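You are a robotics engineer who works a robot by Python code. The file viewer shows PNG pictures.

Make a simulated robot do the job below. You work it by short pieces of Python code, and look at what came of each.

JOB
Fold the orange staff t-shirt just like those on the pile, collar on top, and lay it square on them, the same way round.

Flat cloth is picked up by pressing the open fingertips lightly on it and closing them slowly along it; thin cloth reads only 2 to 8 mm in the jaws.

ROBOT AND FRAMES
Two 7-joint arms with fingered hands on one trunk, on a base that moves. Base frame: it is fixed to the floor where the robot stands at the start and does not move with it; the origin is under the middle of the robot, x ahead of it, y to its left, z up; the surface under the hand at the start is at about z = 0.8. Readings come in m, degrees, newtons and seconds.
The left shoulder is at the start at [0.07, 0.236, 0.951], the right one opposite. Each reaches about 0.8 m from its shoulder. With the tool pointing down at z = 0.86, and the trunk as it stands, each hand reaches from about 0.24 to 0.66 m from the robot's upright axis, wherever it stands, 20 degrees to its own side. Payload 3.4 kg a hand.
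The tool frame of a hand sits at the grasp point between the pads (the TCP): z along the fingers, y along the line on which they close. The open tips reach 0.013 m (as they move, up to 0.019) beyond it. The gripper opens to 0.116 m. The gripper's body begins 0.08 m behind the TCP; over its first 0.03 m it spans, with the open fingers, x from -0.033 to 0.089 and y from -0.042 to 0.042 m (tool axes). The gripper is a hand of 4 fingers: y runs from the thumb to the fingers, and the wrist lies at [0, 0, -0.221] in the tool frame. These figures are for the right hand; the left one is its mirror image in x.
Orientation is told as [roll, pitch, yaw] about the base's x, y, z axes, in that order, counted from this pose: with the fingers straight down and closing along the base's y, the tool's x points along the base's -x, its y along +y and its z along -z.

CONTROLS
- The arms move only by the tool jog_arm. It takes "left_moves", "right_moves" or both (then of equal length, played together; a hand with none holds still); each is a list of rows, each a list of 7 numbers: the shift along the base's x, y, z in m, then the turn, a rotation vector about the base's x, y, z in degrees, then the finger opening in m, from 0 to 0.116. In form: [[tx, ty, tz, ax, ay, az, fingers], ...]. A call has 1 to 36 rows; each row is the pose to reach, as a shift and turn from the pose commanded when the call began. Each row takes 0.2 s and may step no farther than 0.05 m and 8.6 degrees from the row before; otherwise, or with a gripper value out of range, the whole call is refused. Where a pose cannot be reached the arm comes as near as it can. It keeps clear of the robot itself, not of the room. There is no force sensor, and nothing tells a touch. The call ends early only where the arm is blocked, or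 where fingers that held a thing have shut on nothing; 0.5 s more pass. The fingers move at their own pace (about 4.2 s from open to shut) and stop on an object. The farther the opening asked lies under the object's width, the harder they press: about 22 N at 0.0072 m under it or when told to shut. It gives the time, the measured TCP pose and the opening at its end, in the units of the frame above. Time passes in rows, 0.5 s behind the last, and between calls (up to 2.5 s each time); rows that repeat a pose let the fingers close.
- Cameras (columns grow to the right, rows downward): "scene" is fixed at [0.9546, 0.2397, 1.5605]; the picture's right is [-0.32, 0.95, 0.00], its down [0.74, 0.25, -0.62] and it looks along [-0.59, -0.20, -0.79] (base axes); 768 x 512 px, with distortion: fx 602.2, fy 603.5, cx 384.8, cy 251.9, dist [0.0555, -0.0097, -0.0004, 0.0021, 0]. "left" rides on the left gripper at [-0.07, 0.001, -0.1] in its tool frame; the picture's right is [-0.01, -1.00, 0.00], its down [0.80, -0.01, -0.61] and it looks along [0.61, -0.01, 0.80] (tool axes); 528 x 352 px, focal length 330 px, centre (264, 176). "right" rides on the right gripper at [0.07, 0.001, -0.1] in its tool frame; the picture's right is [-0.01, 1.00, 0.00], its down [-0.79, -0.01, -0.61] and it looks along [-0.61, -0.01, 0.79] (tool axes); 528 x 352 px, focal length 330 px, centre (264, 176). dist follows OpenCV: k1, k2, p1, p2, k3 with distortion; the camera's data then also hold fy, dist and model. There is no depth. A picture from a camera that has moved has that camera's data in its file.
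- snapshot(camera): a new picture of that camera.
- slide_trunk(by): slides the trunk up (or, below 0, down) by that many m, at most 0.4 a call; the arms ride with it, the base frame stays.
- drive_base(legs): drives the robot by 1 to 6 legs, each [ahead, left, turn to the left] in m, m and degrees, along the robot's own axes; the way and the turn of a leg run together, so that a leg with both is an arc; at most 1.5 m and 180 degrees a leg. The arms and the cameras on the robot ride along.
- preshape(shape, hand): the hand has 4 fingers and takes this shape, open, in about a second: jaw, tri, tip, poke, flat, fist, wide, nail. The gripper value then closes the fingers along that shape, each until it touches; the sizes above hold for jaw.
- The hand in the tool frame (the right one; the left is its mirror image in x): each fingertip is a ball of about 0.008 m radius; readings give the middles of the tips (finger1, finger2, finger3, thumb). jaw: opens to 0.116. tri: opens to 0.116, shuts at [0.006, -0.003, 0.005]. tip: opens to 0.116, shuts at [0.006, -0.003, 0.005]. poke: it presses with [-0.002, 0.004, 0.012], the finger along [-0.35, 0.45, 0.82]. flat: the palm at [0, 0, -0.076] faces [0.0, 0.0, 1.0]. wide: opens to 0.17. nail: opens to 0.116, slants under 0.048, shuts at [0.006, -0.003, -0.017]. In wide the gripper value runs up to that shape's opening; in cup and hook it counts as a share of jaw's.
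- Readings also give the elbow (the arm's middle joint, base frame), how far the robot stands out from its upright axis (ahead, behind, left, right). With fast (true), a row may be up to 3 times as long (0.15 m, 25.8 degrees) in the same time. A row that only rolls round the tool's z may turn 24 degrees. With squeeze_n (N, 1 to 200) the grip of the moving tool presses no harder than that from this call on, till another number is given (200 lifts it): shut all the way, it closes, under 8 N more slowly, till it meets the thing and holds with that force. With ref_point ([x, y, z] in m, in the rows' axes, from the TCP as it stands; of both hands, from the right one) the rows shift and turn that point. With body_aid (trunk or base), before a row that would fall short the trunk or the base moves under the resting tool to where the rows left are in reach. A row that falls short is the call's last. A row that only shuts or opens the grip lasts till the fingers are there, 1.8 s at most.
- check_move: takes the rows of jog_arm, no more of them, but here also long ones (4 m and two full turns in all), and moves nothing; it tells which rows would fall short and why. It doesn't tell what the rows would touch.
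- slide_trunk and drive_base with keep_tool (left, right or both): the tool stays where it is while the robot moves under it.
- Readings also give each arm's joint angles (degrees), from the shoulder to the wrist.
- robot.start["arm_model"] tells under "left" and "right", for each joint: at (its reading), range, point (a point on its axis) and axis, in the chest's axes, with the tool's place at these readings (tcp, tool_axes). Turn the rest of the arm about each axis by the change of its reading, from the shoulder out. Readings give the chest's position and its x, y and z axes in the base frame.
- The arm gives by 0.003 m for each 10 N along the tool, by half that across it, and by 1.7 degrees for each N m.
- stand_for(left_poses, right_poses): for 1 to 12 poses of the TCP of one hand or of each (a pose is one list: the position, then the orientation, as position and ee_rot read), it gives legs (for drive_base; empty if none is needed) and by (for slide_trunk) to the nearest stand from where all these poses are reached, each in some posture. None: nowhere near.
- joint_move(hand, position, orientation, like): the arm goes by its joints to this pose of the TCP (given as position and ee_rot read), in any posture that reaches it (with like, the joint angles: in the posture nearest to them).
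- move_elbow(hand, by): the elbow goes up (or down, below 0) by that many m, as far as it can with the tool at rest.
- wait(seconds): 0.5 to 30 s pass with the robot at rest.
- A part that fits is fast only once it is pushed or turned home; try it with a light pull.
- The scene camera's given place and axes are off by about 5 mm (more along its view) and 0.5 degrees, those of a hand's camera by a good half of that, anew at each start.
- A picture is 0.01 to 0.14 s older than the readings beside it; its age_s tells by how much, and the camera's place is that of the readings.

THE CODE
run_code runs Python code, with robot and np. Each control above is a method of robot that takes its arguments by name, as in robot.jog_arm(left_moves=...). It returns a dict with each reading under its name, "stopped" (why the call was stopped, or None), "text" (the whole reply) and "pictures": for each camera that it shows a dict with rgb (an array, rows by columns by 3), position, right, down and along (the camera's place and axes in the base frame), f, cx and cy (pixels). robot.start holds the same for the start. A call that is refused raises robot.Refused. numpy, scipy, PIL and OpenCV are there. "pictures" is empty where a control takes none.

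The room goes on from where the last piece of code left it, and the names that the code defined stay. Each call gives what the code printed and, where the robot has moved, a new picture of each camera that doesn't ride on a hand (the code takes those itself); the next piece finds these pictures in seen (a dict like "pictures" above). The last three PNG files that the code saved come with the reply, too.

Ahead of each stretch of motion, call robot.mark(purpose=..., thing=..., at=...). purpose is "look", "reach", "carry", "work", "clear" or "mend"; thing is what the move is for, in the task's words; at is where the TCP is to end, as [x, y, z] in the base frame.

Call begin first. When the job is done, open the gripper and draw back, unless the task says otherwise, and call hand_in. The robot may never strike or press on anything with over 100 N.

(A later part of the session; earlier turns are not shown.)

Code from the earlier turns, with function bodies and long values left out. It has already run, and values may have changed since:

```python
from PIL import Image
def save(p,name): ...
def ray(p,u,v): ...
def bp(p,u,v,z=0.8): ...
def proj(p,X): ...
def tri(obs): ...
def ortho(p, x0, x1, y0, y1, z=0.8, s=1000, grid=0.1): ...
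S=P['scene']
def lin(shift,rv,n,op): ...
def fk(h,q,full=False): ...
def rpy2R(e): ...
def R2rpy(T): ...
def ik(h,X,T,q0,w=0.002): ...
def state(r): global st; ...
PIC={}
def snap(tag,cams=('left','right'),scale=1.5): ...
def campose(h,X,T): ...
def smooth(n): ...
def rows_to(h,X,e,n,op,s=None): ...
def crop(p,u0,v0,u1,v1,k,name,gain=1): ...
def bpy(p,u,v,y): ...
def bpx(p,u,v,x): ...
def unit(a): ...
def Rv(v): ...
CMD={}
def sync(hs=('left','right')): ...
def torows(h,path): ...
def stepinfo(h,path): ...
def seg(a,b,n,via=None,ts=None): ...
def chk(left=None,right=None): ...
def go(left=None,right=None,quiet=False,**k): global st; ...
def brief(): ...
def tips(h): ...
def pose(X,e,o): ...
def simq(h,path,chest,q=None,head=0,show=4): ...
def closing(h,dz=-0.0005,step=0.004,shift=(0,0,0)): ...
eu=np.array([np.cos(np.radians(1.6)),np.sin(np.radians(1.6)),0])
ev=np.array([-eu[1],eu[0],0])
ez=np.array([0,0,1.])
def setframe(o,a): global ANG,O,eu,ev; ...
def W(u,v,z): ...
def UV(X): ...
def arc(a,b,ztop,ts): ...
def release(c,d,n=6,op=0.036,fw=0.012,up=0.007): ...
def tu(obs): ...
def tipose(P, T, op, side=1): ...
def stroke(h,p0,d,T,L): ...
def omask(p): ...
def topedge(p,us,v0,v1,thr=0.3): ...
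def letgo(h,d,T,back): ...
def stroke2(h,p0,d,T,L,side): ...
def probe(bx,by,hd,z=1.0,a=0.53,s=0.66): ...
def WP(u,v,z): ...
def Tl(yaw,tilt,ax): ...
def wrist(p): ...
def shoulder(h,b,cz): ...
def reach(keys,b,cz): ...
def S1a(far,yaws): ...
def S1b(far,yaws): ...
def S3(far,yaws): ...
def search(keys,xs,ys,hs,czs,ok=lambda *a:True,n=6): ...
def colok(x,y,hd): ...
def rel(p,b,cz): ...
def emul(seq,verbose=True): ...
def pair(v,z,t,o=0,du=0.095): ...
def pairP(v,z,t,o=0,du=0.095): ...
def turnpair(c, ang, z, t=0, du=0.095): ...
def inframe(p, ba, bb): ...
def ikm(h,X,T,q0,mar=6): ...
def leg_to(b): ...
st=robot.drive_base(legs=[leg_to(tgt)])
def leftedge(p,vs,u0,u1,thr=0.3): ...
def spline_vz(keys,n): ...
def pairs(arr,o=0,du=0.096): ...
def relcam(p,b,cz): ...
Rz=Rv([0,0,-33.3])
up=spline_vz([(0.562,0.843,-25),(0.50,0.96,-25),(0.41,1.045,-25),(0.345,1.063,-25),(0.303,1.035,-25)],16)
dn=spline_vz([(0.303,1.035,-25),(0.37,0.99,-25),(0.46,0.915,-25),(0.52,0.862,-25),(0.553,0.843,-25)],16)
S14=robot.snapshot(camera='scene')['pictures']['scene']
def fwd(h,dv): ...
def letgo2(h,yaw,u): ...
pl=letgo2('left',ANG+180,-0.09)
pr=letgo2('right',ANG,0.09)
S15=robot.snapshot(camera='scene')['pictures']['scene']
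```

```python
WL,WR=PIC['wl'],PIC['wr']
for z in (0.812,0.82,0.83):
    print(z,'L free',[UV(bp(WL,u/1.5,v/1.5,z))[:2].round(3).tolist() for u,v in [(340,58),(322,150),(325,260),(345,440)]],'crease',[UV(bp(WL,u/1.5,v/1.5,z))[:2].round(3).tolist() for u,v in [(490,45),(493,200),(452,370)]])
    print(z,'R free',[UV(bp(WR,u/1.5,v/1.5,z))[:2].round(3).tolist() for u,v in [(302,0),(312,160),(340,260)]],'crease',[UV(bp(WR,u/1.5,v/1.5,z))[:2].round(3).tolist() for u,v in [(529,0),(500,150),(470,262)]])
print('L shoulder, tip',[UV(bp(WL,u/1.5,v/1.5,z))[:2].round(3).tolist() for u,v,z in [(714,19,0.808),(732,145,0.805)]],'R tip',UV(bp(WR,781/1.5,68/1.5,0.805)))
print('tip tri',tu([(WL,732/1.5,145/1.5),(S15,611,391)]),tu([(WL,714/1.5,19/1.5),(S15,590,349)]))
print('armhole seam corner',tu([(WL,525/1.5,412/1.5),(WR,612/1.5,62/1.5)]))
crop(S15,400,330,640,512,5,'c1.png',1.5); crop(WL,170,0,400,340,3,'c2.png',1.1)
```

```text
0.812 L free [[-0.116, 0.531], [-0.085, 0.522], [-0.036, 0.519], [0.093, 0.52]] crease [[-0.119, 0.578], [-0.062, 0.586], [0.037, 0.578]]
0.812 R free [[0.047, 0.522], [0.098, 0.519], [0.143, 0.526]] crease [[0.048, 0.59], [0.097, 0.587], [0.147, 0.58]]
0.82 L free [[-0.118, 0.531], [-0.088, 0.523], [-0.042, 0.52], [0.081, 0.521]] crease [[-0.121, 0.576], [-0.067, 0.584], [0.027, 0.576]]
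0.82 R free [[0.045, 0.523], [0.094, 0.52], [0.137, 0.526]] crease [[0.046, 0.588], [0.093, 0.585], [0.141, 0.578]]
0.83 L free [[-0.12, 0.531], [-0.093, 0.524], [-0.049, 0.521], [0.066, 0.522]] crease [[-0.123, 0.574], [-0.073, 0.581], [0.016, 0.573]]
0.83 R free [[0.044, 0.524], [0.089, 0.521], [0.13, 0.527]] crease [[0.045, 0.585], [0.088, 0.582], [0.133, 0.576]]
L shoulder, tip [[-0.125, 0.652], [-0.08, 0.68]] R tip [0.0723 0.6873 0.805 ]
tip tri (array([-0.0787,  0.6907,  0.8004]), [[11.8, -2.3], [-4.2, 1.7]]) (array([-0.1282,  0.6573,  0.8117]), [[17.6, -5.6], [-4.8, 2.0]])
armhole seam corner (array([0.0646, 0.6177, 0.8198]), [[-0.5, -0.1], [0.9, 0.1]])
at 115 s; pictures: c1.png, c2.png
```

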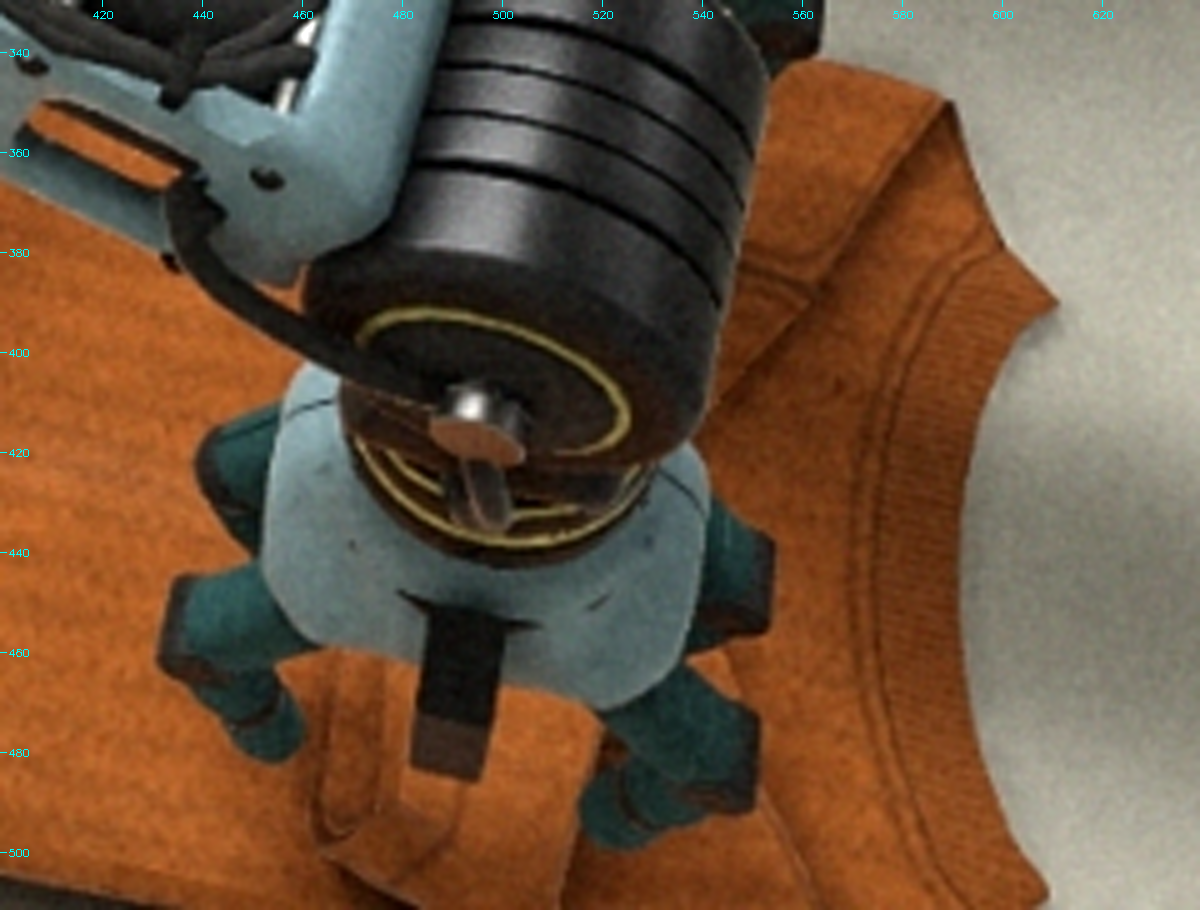

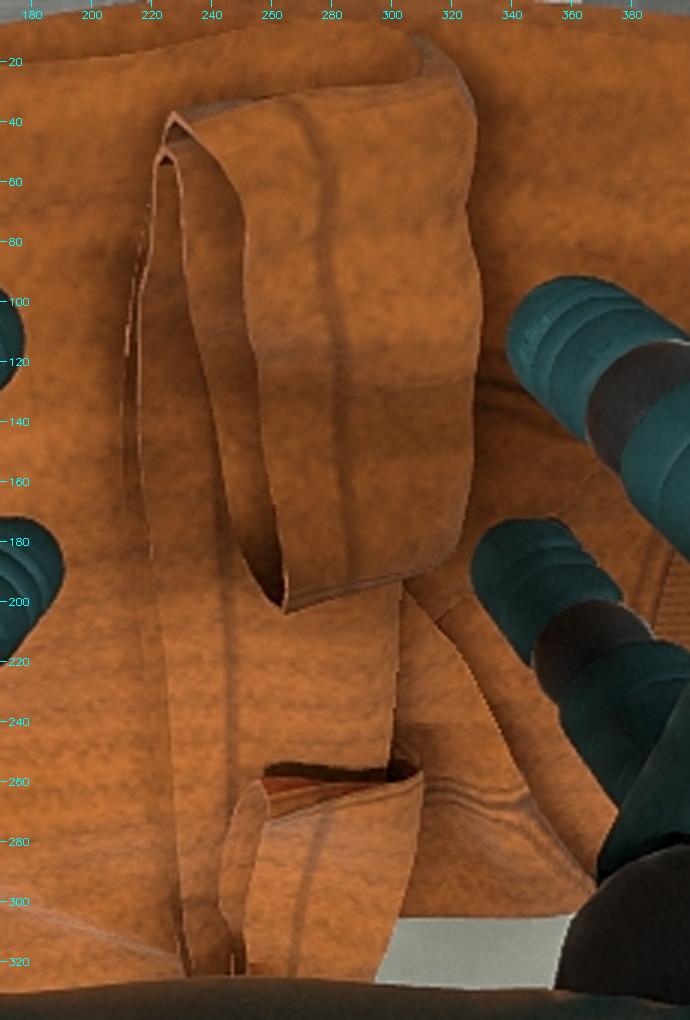

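```python
op=0.085
def stroke3(h,yaw,u,side):
    T=Tl(yaw,10,eu)
    b=tipose(W(u,0.497,0.8275),T,op,side); c=tipose(W(u,0.622,0.8265),T,op,side)
    e=(W(u,0.61,0.875),Tl(yaw,0,eu),0.065)
    return seg(CMD[h],b,7,via=b[0]+ez*0.03)+seg(b,c,12)+seg(c,e,7,via=c[0]+ez*0.045)
# trailing side: the side of the jaws toward -v
sl=1 if (Tl(ANG+180,0,eu)@[0,1,0])@ev<0 else -1; sr=1 if (Tl(ANG,0,eu)@[0,1,0])@ev<0 else -1
pl=stroke3('left',ANG+180,-0.088,sl); pr=stroke3('right',ANG,0.092,sr)
if chk(pl,pr):
    go(pl,pr); snap('x',scale=1.5)
S16=robot.snapshot(camera='scene')['pictures']['scene']
```

```text
left 26 max step 0.015 m 1.8 deg
right 26 max step 0.015 m 1.8 deg
every row is in reach
left fingertips at the last pose, as now bent (base frame): [[0.5, 0.287, 0.87], [0.538, 0.289, 0.87], [0.533, 0.365, 0.87], [0.496, 0.363, 0.87]]
right fingertips at the last pose, as now bent (base frame): [[0.674, 0.375, 0.87], [0.712, 0.377, 0.87], [0.717, 0.301, 0.87], [0.679, 0.299, 0.87]]
left pos [0.5155, 0.3263, 0.8749] err [-0.6 -0.8 -0.1] rot [-0.1, 0.1, -176.4] open 0.0645 q [104.0, 15.9, -112.7, 108.1, -82.7, 68.3, 148.6] elb [0.326, 0.539, 1.207]
right pos [0.6953, 0.3383, 0.875] err [-0.4 -0.7  0. ] rot [0.2, -0.1, 3.9] open 0.0653 q [98.4, 20.1, -112.1, 77.4, 102.1, -72.9, -6.7] elb [0.649, 0.045, 1.18]
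t 121.2 base [0.201, 0.1194, 33.3] chest [0.2054, 0.1186, 1.152]
at 121 s; pictures: scene, x_left.png, x_right.png
```

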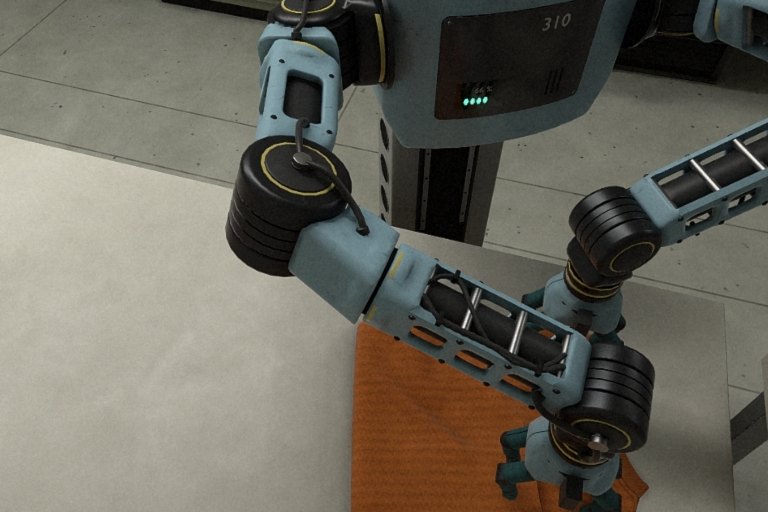

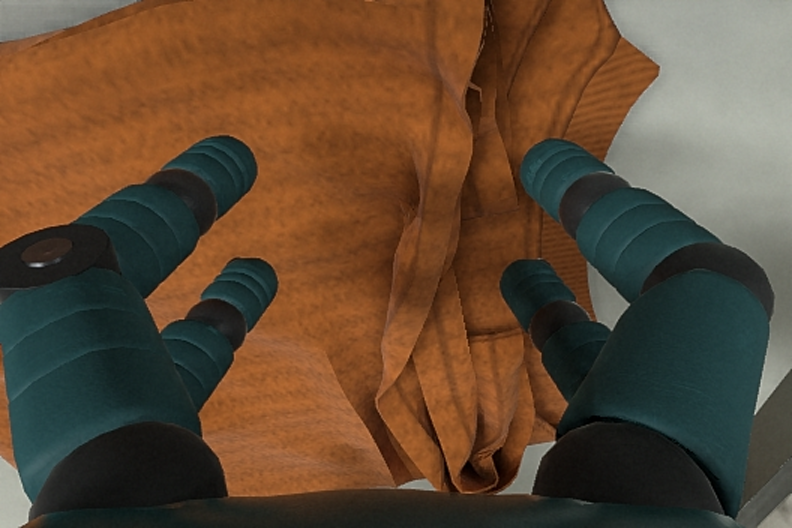

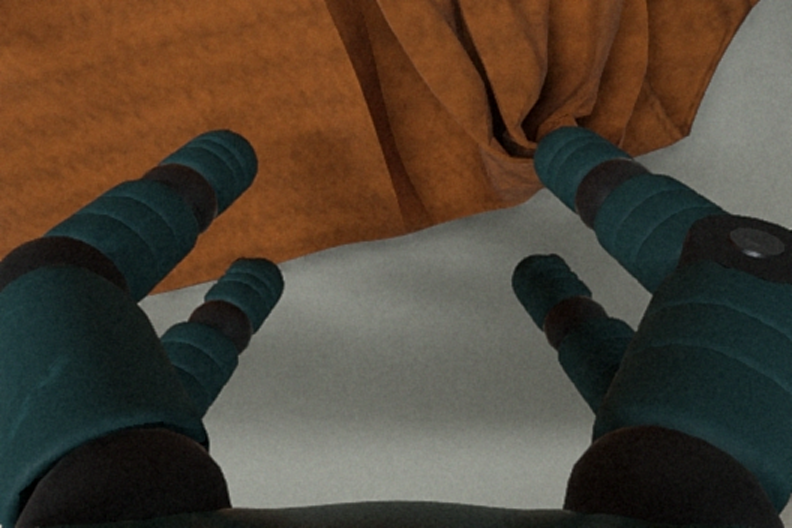

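```python
XL_,XR_=PIC['xl'],PIC['xr']
Image.fromarray(ortho(S16,0.38,0.82,0.0,0.52,z=0.815,s=2000,grid=0.05)).save('o1.png')
Image.fromarray(ortho(XL_,0.42,0.80,0.2,0.52,z=0.82,s=2800,grid=0.05)).save('o2.png')
im=ortho(XR_,0.6,0.80,0.2,0.52,z=0.82,s=3500,grid=0.05); Image.fromarray(np.clip(im*1.5,0,255).astype(np.uint8)).save('o3.png')
```

```text
at 121 s; pictures: o1.png, o2.png, o3.png
```

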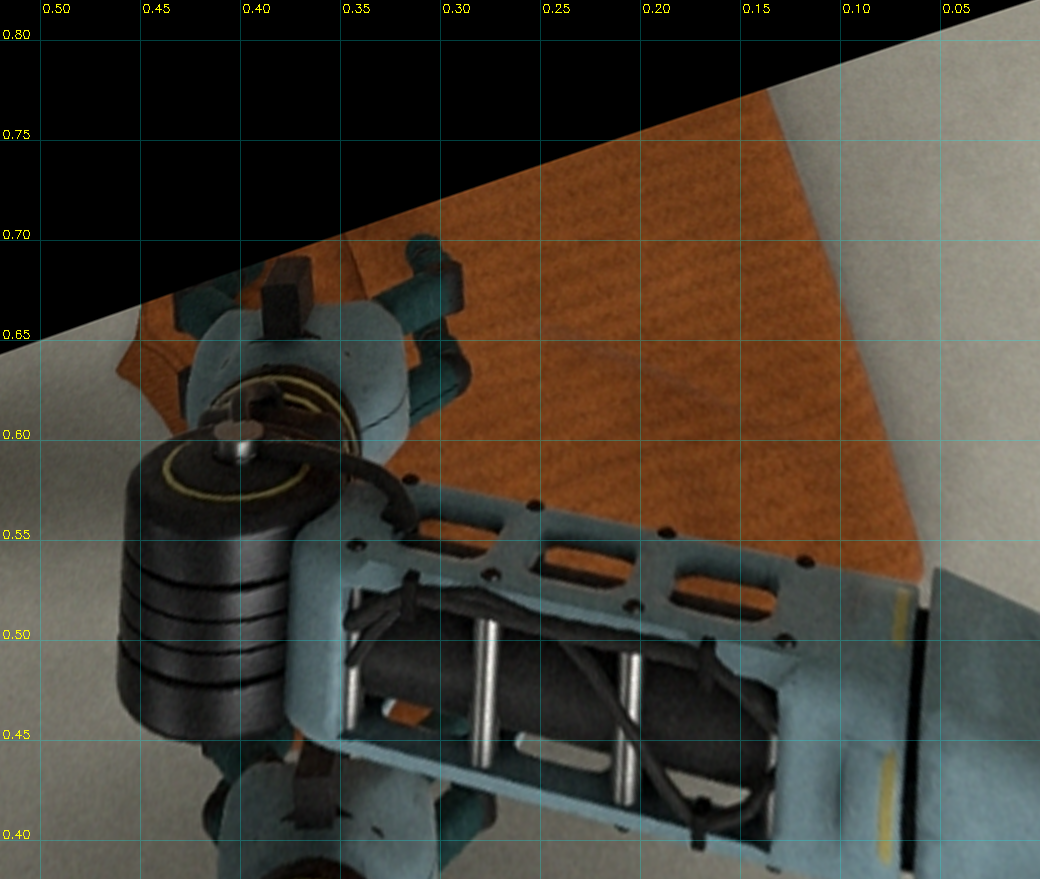

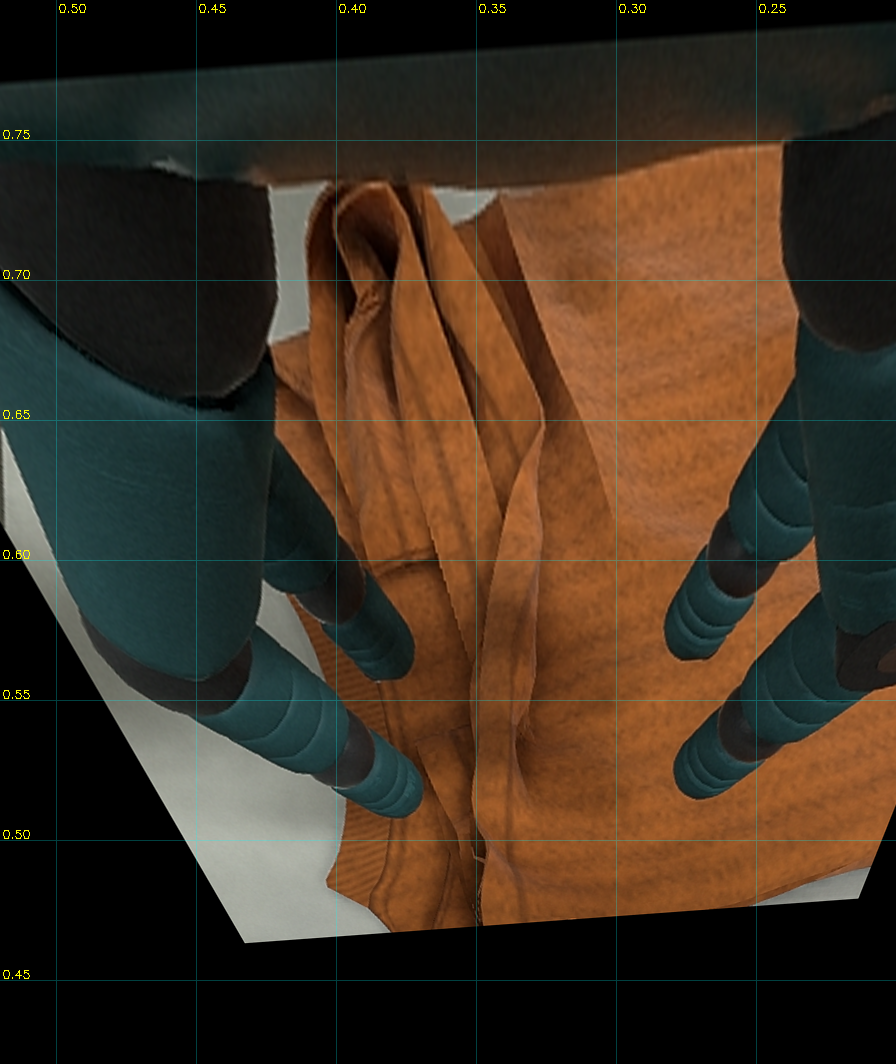

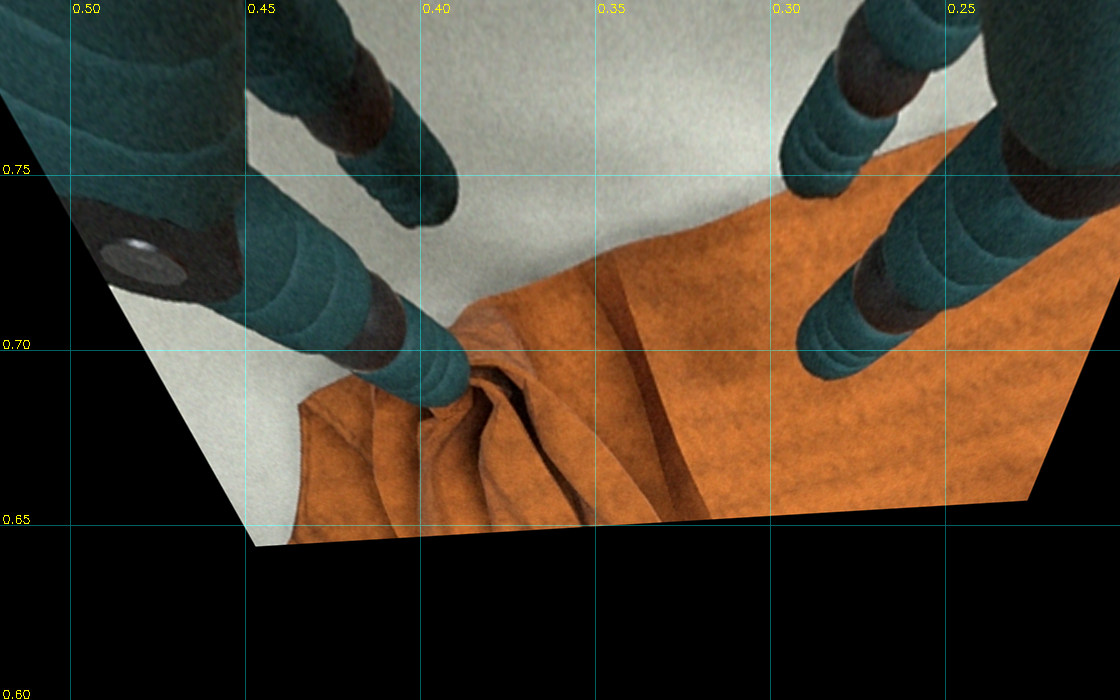

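```python
crop(XL_,220,0,450,180,5,'c1.png',1.2); crop(XL_,200,160,420,340,5,'c2.png',1.2); crop(XR_,200,0,520,180,4,'c3.png',1.9)
```

```text
at 121 s; pictures: c1.png, c2.png, c3.png
```

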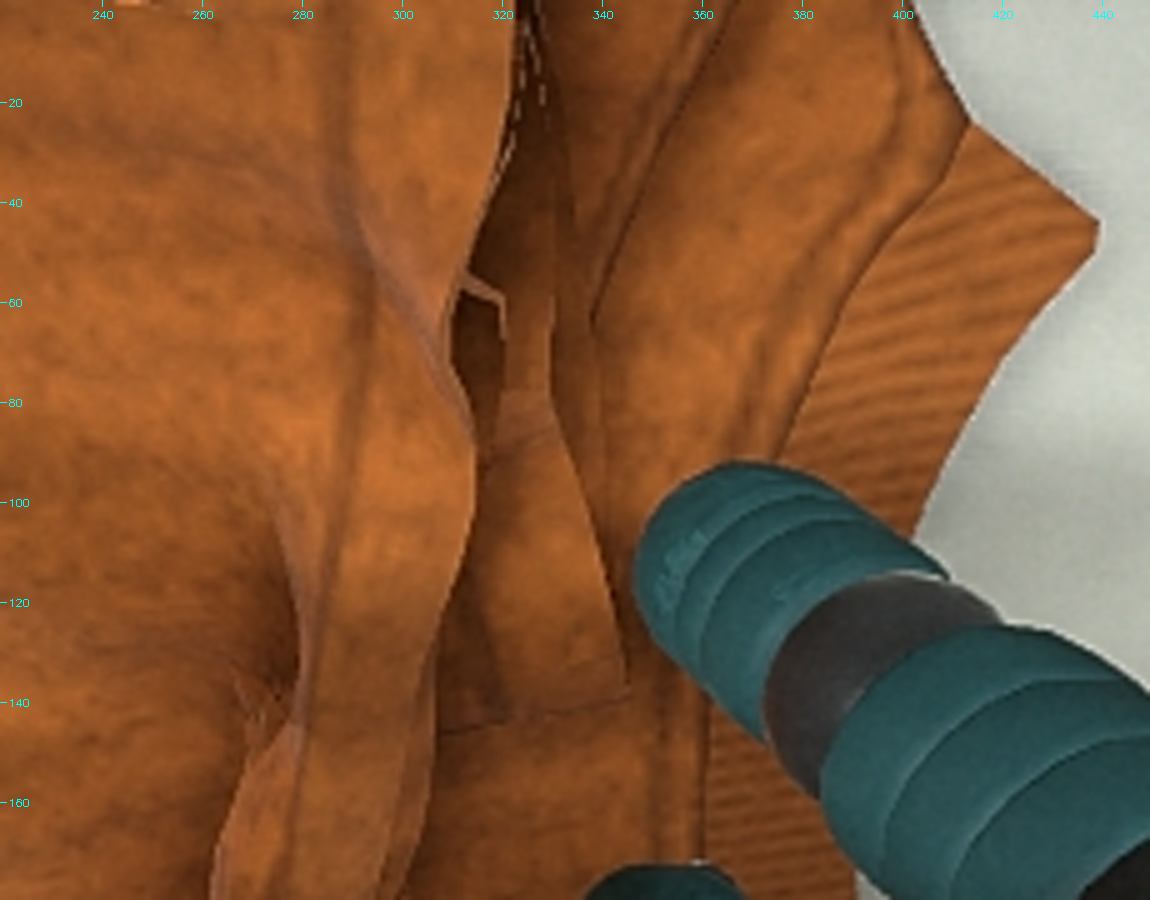

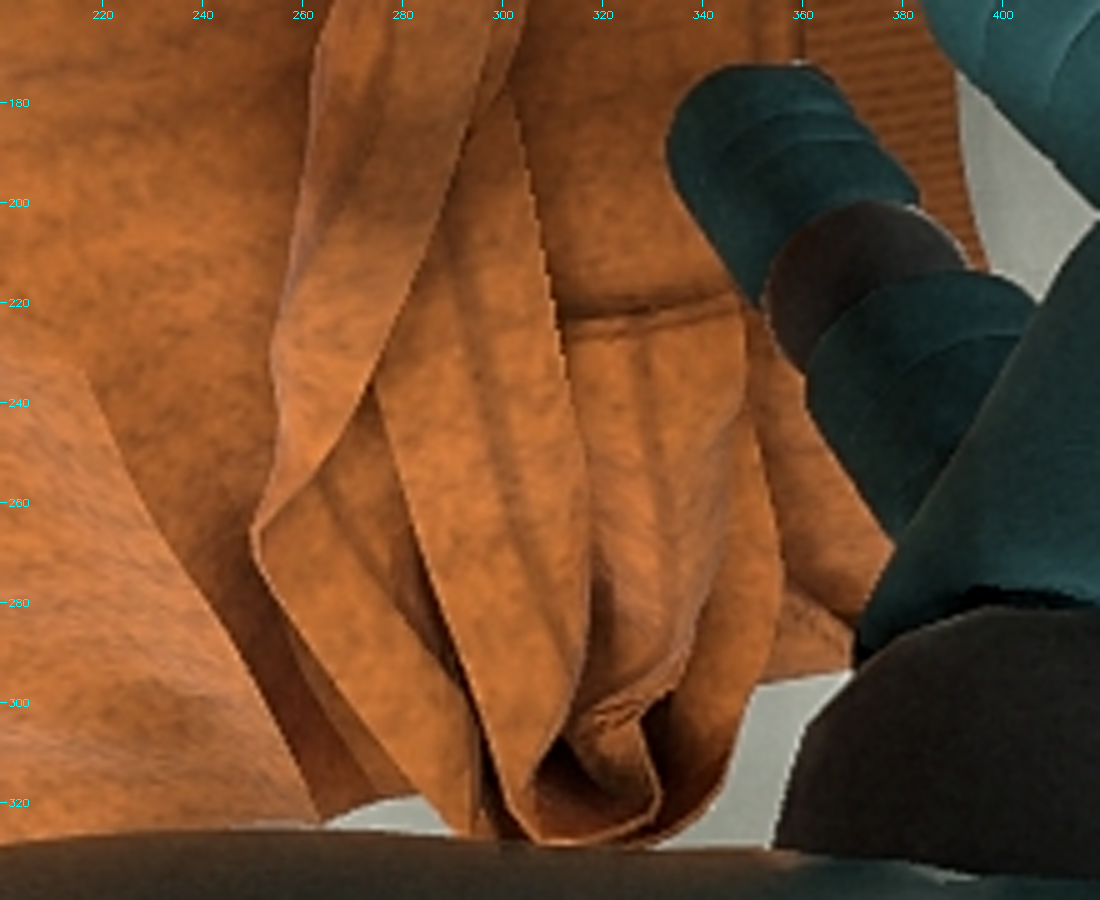

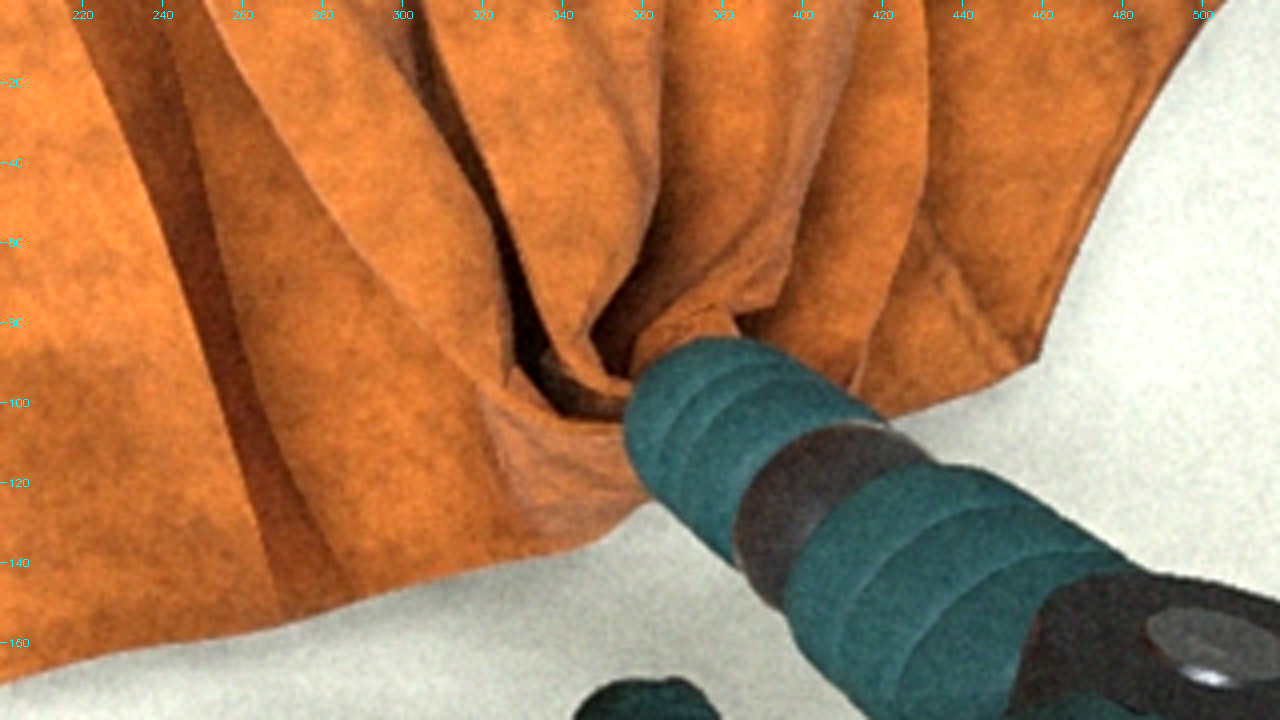

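```python
tipN=bp(XL_,439,46,0.805); tipF=bp(S16,649,487,0.805); print(tipN,tipF)
f=np.array([bp(S16,u,v,0.815) for u,v in leftedge(S16,range(335,510,25),300,420)]); print(f.round(3)); a=np.degrees(np.arctan(np.polyfit(f[:,0],f[:,1],1)[0])); print('fold angle',a)
shF=bp(XR_,459,89,0.808); print('far shoulder',shF)
print('far side',[bp(XR_,u,v,0.815).round(3) for u,v in [(97,197),(200,170),(268,155),(345,137)]])
print('near side',[bp(XL_,u,v,0.81).round(3) for u,v in [(0,28),(50,17),(95,2)]])
setframe((0,0),18.0); c=(tipN+tipF)/2; setframe((c-ev*0.683)[:2],18.0)
print('tips',UV(tipN),UV(tipF),'fold',[UV(x)[:2].round(3).tolist() for x in f],'sh',UV(shF))
print('crumple',tu([(XL_,322,303),(XR_,375,80)]))
print('U top',tu([(XL_,308,328),(XR_,340,103)]))
print('U inner',tu([(XL_,303,318),(XR_,342,87)]))
print('ripple',tu([(XL_,264,324),(XR_,268,155)]))
for z in (0.82,0.83,0.84):
    print(z,'outer edge',[UV(bp(XL_,u,v,z))[:2].round(3).tolist() for u,v in [(323,0),(314,100),(297,180),(250,266),(292,310)]],'R',[UV(bp(XR_,u,v,z))[:2].round(3).tolist() for u,v in [(250,0),(285,62),(320,98)]],'ripple',[UV(bp(XR_,u,v,z))[:2].round(3).tolist() for u,v in [(217,0),(268,155)]])
print([UV(t).round(3) for t in tips('left')]); print([UV(t).round(3) for t in tips('right')])
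```

```text
[0.4879 0.4114 0.805 ] [0.6303 0.466  0.805 ]
[[0.553 0.062 0.815]
 [0.59  0.074 0.815]
 [0.626 0.085 0.815]
 [0.659 0.096 0.815]
 [0.691 0.107 0.815]
 [0.72  0.117 0.815]
 [0.748 0.127 0.815]]
fold angle 18.41254897110138
far shoulder [0.6887 0.4427 0.808 ]
far side [array([0.77 , 0.237, 0.815]), array([0.745, 0.304, 0.815]), array([0.732, 0.344, 0.815]), array([0.717, 0.386, 0.815])]
near side [array([0.494, 0.202, 0.81 ]), array([0.487, 0.227, 0.81 ]), array([0.479, 0.249, 0.81 ])]
tips [-0.0761  0.679   0.805 ] [0.0761 0.687  0.805 ] fold [[-0.122, 0.327], [-0.083, 0.326], [-0.046, 0.326], [-0.011, 0.326], [0.022, 0.326], [0.054, 0.328], [0.083, 0.328]] sh [0.1245 0.6468 0.808 ]
crumple (array([0.097 , 0.5963, 0.8301]), [[3.0, 0.9], [-5.4, -0.7]])
U top (array([0.0964, 0.5804, 0.8475]), [[-0.8, -0.2], [1.5, 0.1]])
U inner (array([0.0908, 0.5803, 0.8432]), [[2.2, 0.5], [-4.1, -0.4]])
ripple (array([0.1307, 0.5398, 0.8213]), [[1.0, -0.0], [-1.5, 0.0]])
0.82 outer edge [[-0.113, 0.624], [-0.07, 0.614], [-0.022, 0.597], [0.05, 0.548], [0.116, 0.567]] R [[0.054, 0.552], [0.083, 0.561], [0.105, 0.574]] ripple [[0.051, 0.539], [0.132, 0.54]]
0.83 outer edge [[-0.115, 0.623], [-0.075, 0.613], [-0.03, 0.597], [0.037, 0.552], [0.099, 0.57]] R [[0.053, 0.553], [0.08, 0.561], [0.1, 0.573]] ripple [[0.049, 0.54], [0.125, 0.542]]
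0.84 outer edge [[-0.117, 0.622], [-0.079, 0.613], [-0.038, 0.598], [0.025, 0.556], [0.082, 0.572]] R [[0.051, 0.554], [0.076, 0.561], [0.095, 0.573]] ripple [[0.048, 0.542], [0.119, 0.543]]
[array([-0.105,  0.555,  0.87 ]), array([-0.068,  0.545,  0.87 ]), array([-0.048,  0.625,  0.87 ]), array([-0.083,  0.633,  0.872])]
[array([0.09, 0.59, 0.87]), array([0.127, 0.58 , 0.869]), array([0.107, 0.502, 0.87 ]), array([0.07 , 0.511, 0.87 ])]
at 121 s; pictures: none, as the robot has not moved
```

```python
gl=(W(-0.09,0.571,0.8215),Tl(ANG+180,0,eu),0.065)
pl=seg(CMD['left'],gl,8,via=gl[0]+ez*0.035)+[gl]*1
T=Tl(ANG,10,eu); op=0.1
b=tipose(W(0.07,0.522,0.8335),T,op,sr); c=tipose(W(0.075,0.632,0.8275),T,op,sr); e=(W(0.09,0.575,0.872),Tl(ANG,0,eu),0.075)
pr=seg(CMD['right'],b,9,via=b[0]+ez*0.035)
p2=seg(b,c,12)+seg(c,e,8,via=c[0]+ez*0.05)
if chk(pl+[gl]*len(p2),pr+p2):
    robot.mark(purpose="mend",thing="hold the packet and stroke its far hem corner flat",at=list(c[0]))
    go(pl,pr)
    eL=st['left_position'][2]-gl[0][2]
    snap('y',scale=1.5)
```

```text
left 29 max step 0.010 m 2.3 deg
right 29 max step 0.024 m 2.5 deg
every row is in reach
left fingertips at the last pose, as now bent (base frame): [[0.503, 0.259, 0.816], [0.539, 0.271, 0.816], [0.514, 0.348, 0.817], [0.478, 0.337, 0.817]]
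right fingertips at the last pose, as now bent (base frame): [[0.647, 0.396, 0.867], [0.684, 0.407, 0.867], [0.709, 0.331, 0.867], [0.673, 0.318, 0.867]]
left pos [0.5077, 0.3033, 0.8232] err [-0.4 -1.1  1.7] rot [-0.1, -0.1, -162.2] open 0.0659 q [99.9, 10.0, -117.9, 106.3, -87.4, 62.5, 167.8] elb [0.346, 0.521, 1.185]
right pos [0.6578, 0.3596, 0.8485] err [-0.3 -1.1  0. ] rot [10.0, 0.1, 17.9] open 0.1014 q [94.6, 23.1, -111.0, 84.8, 99.1, -61.7, -16.0] elb [0.655, 0.032, 1.162]
t 123.7 base [0.201, 0.1194, 33.3] chest [0.2049, 0.1182, 1.1513]
at 124 s; pictures: scene, y_left.png, y_right.png
```

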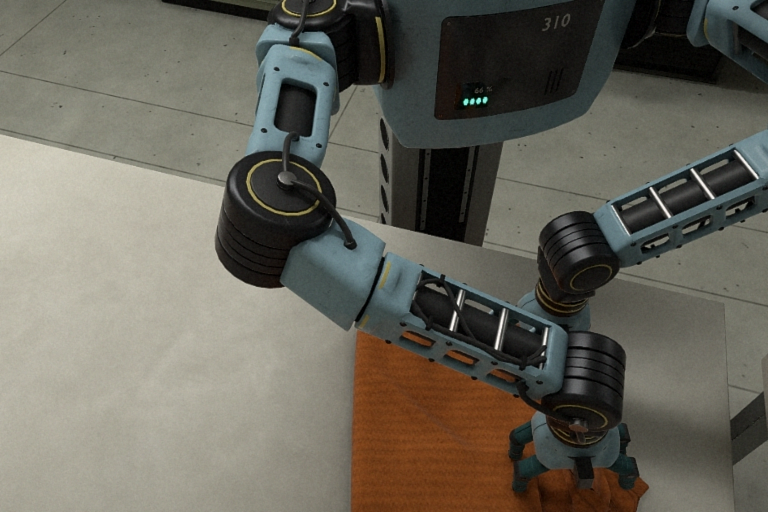

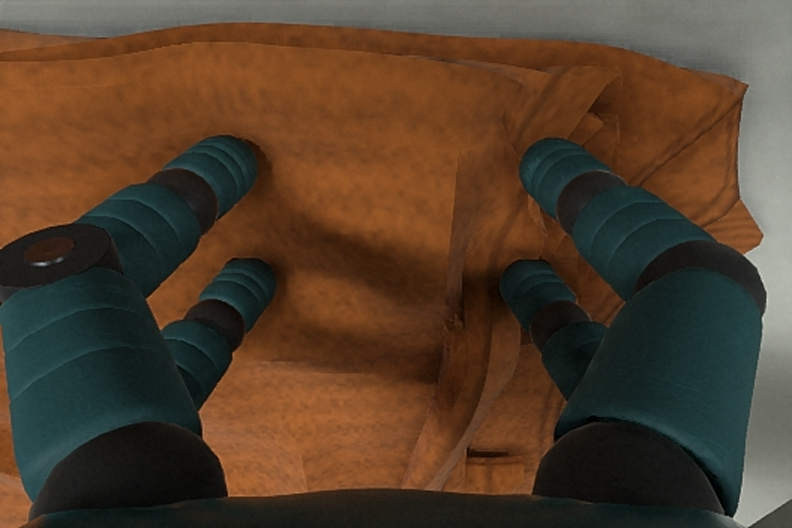

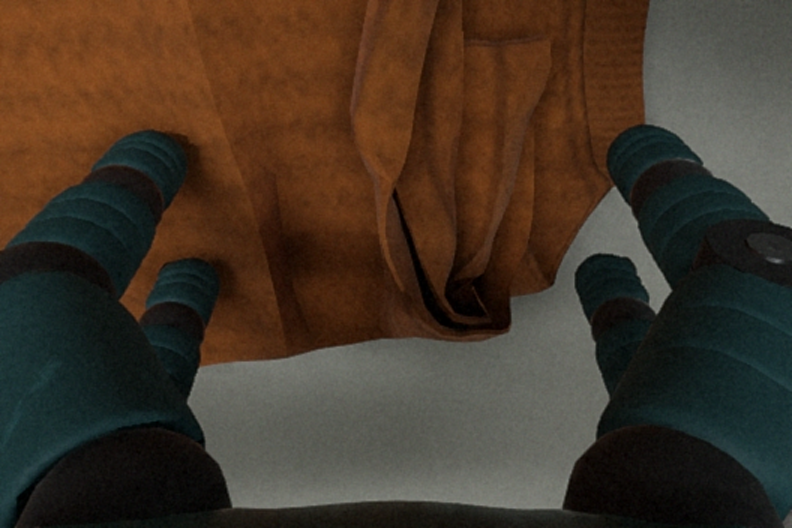

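```python
m=tipose(W(0.074,0.575,0.8365),T,op,sr); c=tipose(W(0.078,0.63,0.8275),T,op,sr)
p2=seg(CMD['right'],c,13,via=m[0]+ez*0.006)+seg(c,e,8,via=c[0]+ez*0.05)
if chk(right=p2):
    go(right=p2); snap('z',scale=1.5)
```

```text
right 21 max step 0.024 m 1.6 deg
every row is in reach
right fingertips at the last pose, as now bent (base frame): [[0.642, 0.412, 0.867], [0.678, 0.424, 0.867], [0.714, 0.313, 0.867], [0.678, 0.302, 0.867]]
left pos [0.5077, 0.3035, 0.8233] err [-0.4 -0.9  1.8] rot [-0.1, -0.1, -162.2] open 0.0662 q [99.7, 10.0, -118.0, 106.2, -87.6, 62.3, 167.8] elb [0.346, 0.521, 1.186]
right pos [0.6776, 0.3633, 0.8724] err [-0.5 -0.5  0.4] rot [0.0, -0.1, 18.0] open 0.0758 q [96.2, 15.0, -110.1, 73.4, 101.1, -74.0, -18.9] elb [0.641, 0.069, 1.173]
t 129.0 base [0.201, 0.1194, 33.3] chest [0.2049, 0.1184, 1.1533]
at 129 s; pictures: scene, z_left.png, z_right.png
```

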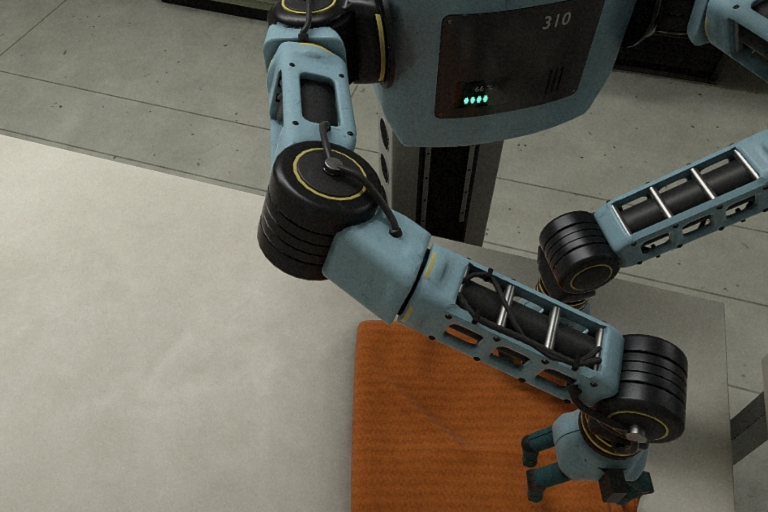

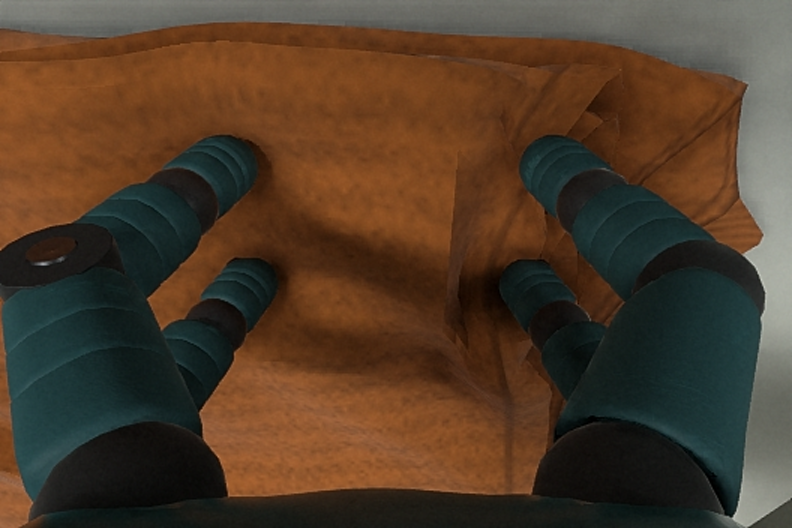

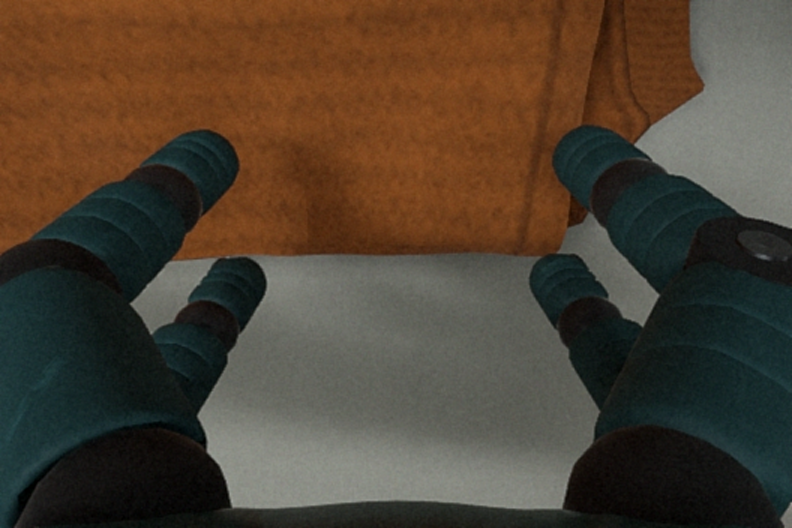

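```python
ZL,ZR=PIC['zl'],PIC['zr']; S17=seen['scene']
def m_(p,pts): return [UV(bp(p,u/1.5,v/1.5,z))[:2].round(3).tolist() for u,v,z in pts]
print('L shoulder,neck,tip',m_(ZL,[(748,85,0.807),(738,200,0.804),(763,238,0.805)]),'hem',m_(ZL,[(621,68,0.816),(570,135,0.816),(548,230,0.814),(528,350,0.815),(548,440,0.815)]),'flap hem',m_(ZL,[(620,130,0.812),(577,240,0.812)]))
print('L near side low',m_(ZL,[(0,33,0.806),(250,22,0.806),(560,40,0.806)]),'top',m_(ZL,[(0,60,0.815),(240,42,0.815),(520,66,0.815)]))
print('R tip,neck,shoulder',m_(ZR,[(704,88,0.805),(650,127,0.804),(586,222,0.807)]),'hem',m_(ZR,[(605,0,0.817),(585,125,0.817),(562,250,0.817)]),'far side',m_(ZR,[(175,260,0.815),(380,254,0.815),(530,254,0.815)]))
print('fold',[UV(bp(S17,u,v,0.815))[:2].round(3).tolist() for u,v in leftedge(S17,range(335,510,25),300,420)])
print('near side scene',[UV(bp(S17,u,v,0.812))[:2].round(3).tolist() for u,v in [(362,321),(395,322)]])
```

```text
L shoulder,neck,tip [[-0.124, 0.651], [-0.093, 0.664], [-0.081, 0.675]] hem [[-0.13, 0.617], [-0.116, 0.609], [-0.089, 0.61], [-0.045, 0.612], [0.004, 0.628]] flap hem [[-0.115, 0.622], [-0.084, 0.619]]
L near side low [[-0.134, 0.484], [-0.137, 0.539], [-0.133, 0.606]] top [[-0.131, 0.488], [-0.135, 0.538], [-0.13, 0.596]]
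R tip,neck,shoulder [[0.074, 0.679], [0.088, 0.665], [0.126, 0.65]] hem [[0.046, 0.635], [0.082, 0.637], [0.132, 0.64]] far side [[0.137, 0.487], [0.135, 0.569], [0.136, 0.628]]
fold [[-0.122, 0.327], [-0.083, 0.326], [-0.046, 0.326], [-0.011, 0.326], [0.022, 0.326], [0.054, 0.327], [0.083, 0.328]]
near side scene [[-0.147, 0.334], [-0.146, 0.382]]
at 129 s; pictures: none, as the robot has not moved
```

```python
gr=(W(0.094,0.602,0.8198),Tl(ANG,-2,eu),0.06); gl=(W(-0.092,0.602,0.819),Tl(ANG+180,-3.5,eu),0.06)
pr=seg(CMD['right'],gr,8,via=gr[0]+ez*0.03)
l0=CMD['left']; l1=(l0[0]+ez*0.008,l0[1],l0[2]); l2=(gl[0]+ez*0.009,gl[1],0.06)
pl=[l0]*6+seg(l0,l1,2)+seg(l1,l2,6)+seg(l2,gl,3)
pr=pr+[gr]*(len(pl)-len(pr))
if chk(pl,pr):
    robot.mark(purpose="reach",thing="collar-end corners of the folded orange t-shirt",at=list(gr[0]))
    go(pl,pr); snap('A',scale=1.5)
    print(st['left_fingertips'],st['right_fingertips'])
```

```text
left 17 max step 0.007 m 0.7 deg
right 17 max step 0.010 m 0.3 deg
every row is in reach
left fingertips at the last pose, as now bent (base frame): [[0.491, 0.288, 0.816], [0.527, 0.3, 0.816], [0.503, 0.376, 0.812], [0.466, 0.365, 0.811]]
right fingertips at the last pose, as now bent (base frame): [[0.642, 0.426, 0.813], [0.678, 0.438, 0.813], [0.706, 0.353, 0.816], [0.67, 0.34, 0.816]]
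left pos [0.4962, 0.3325, 0.8197] err [-0.4 -0.7  0.7] rot [3.7, 0.2, -162.2] open 0.0598 q [99.8, 18.9, -119.5, 111.1, -89.7, 58.6, 164.0] elb [0.317, 0.552, 1.184]
right pos [0.6731, 0.39, 0.8208] err [-0.4 -0.7  1. ] rot [-2.1, 0.0, 17.9] open 0.0602 q [89.9, 4.8, -113.0, 59.2, 101.2, -72.1, -22.1] elb [0.618, 0.111, 1.14]
t 132.9 base [0.201, 0.1194, 33.3] chest [0.2046, 0.1188, 1.1521]
[[-0.0194, 0.0379, 0.0049], [0.0185, 0.0381, 0.005], [0.0191, -0.0379, 0.0055], [-0.0182, -0.038, 0.0043]] [[0.0183, 0.0383, 0.0047], [-0.0182, 0.0381, 0.0048], [-0.0198, -0.0386, 0.0043], [0.0188, -0.0373, 0.0053]]
at 133 s; pictures: scene, A_left.png, A_right.png
```

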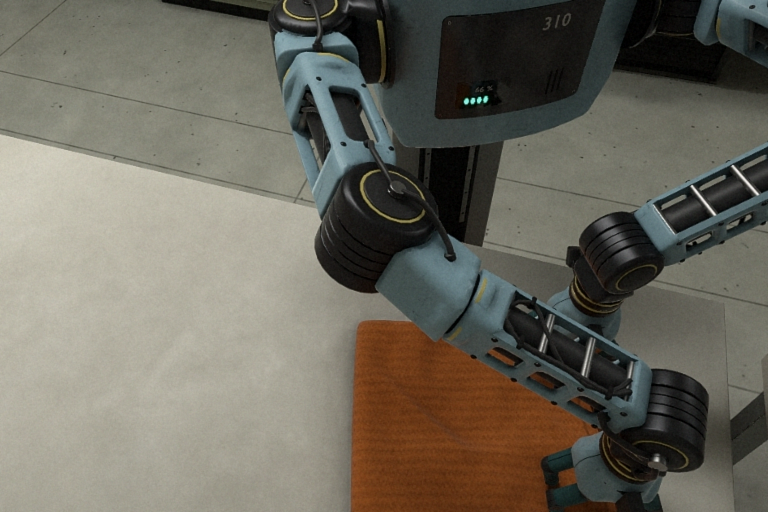

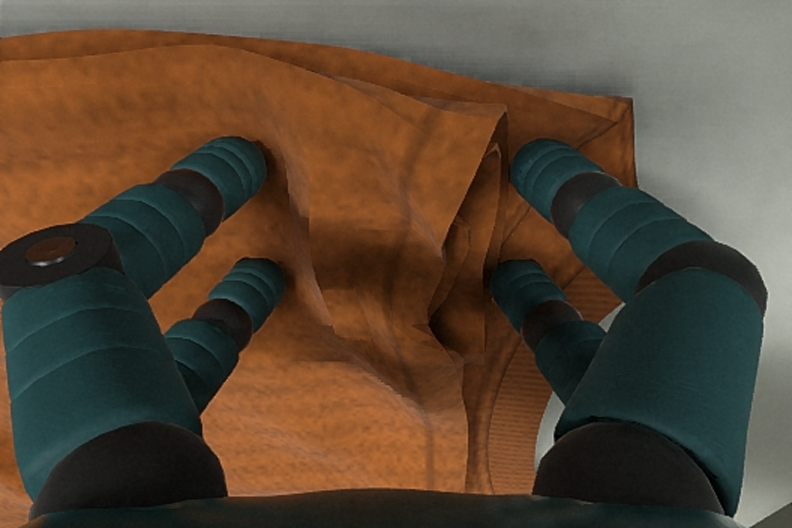

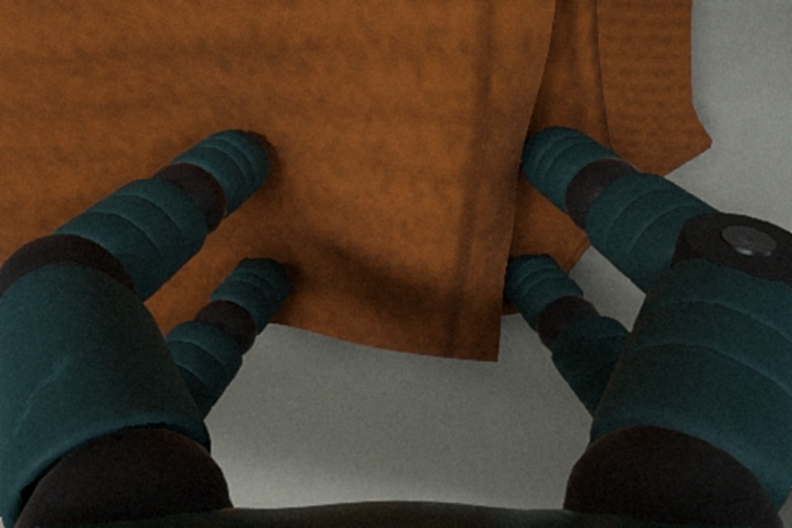

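```python
robot.mark(purpose="work",thing="pinch hem and shoulders of the folded orange t-shirt together",at=list(CMD['right'][0]))
go(closing('left',dz=-0.0015),closing('right',dz=-0.0015))
snap('B',scale=1.5)
print(st['left_fingertips'],st['right_fingertips'])
S18=robot.snapshot(camera='scene')['pictures']['scene']
print('fold',[UV(bp(S18,u,v,0.815))[:2].round(3).tolist() for u,v in leftedge(S18,range(335,510,25),300,450)])
```

```text
left pos [0.4967, 0.3322, 0.8193] err [ 0.1 -1.   1.8] rot [3.7, 0.2, -162.2] open 0.0155 q [99.7, 18.9, -119.6, 111.0, -89.8, 58.5, 164.0] elb [0.318, 0.552, 1.183]
right pos [0.6735, 0.3896, 0.8194] err [-0.  -1.1  1.1] rot [-2.0, 0.0, 17.9] open 0.0155 q [89.6, 4.8, -113.0, 59.0, 101.1, -72.0, -22.1] elb [0.618, 0.111, 1.139]
t 139.5 base [0.201, 0.1194, 33.3] chest [0.2046, 0.1181, 1.152]
[[-0.0185, 0.0098, 0.0022], [0.0184, 0.0108, 0.0014], [0.0189, -0.0101, 0.0016], [-0.0172, -0.0112, 0.0018]] [[0.0188, 0.0074, 0.0009], [-0.0192, 0.009, 0.0015], [-0.0193, -0.0094, 0.0025], [0.0192, -0.0117, 0.0022]]
fold [[-0.123, 0.349], [-0.083, 0.349], [-0.046, 0.348], [-0.011, 0.348], [0.022, 0.348], [0.054, 0.349], [0.083, 0.35]]
at 141 s; pictures: scene, B_left.png, B_right.png
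```

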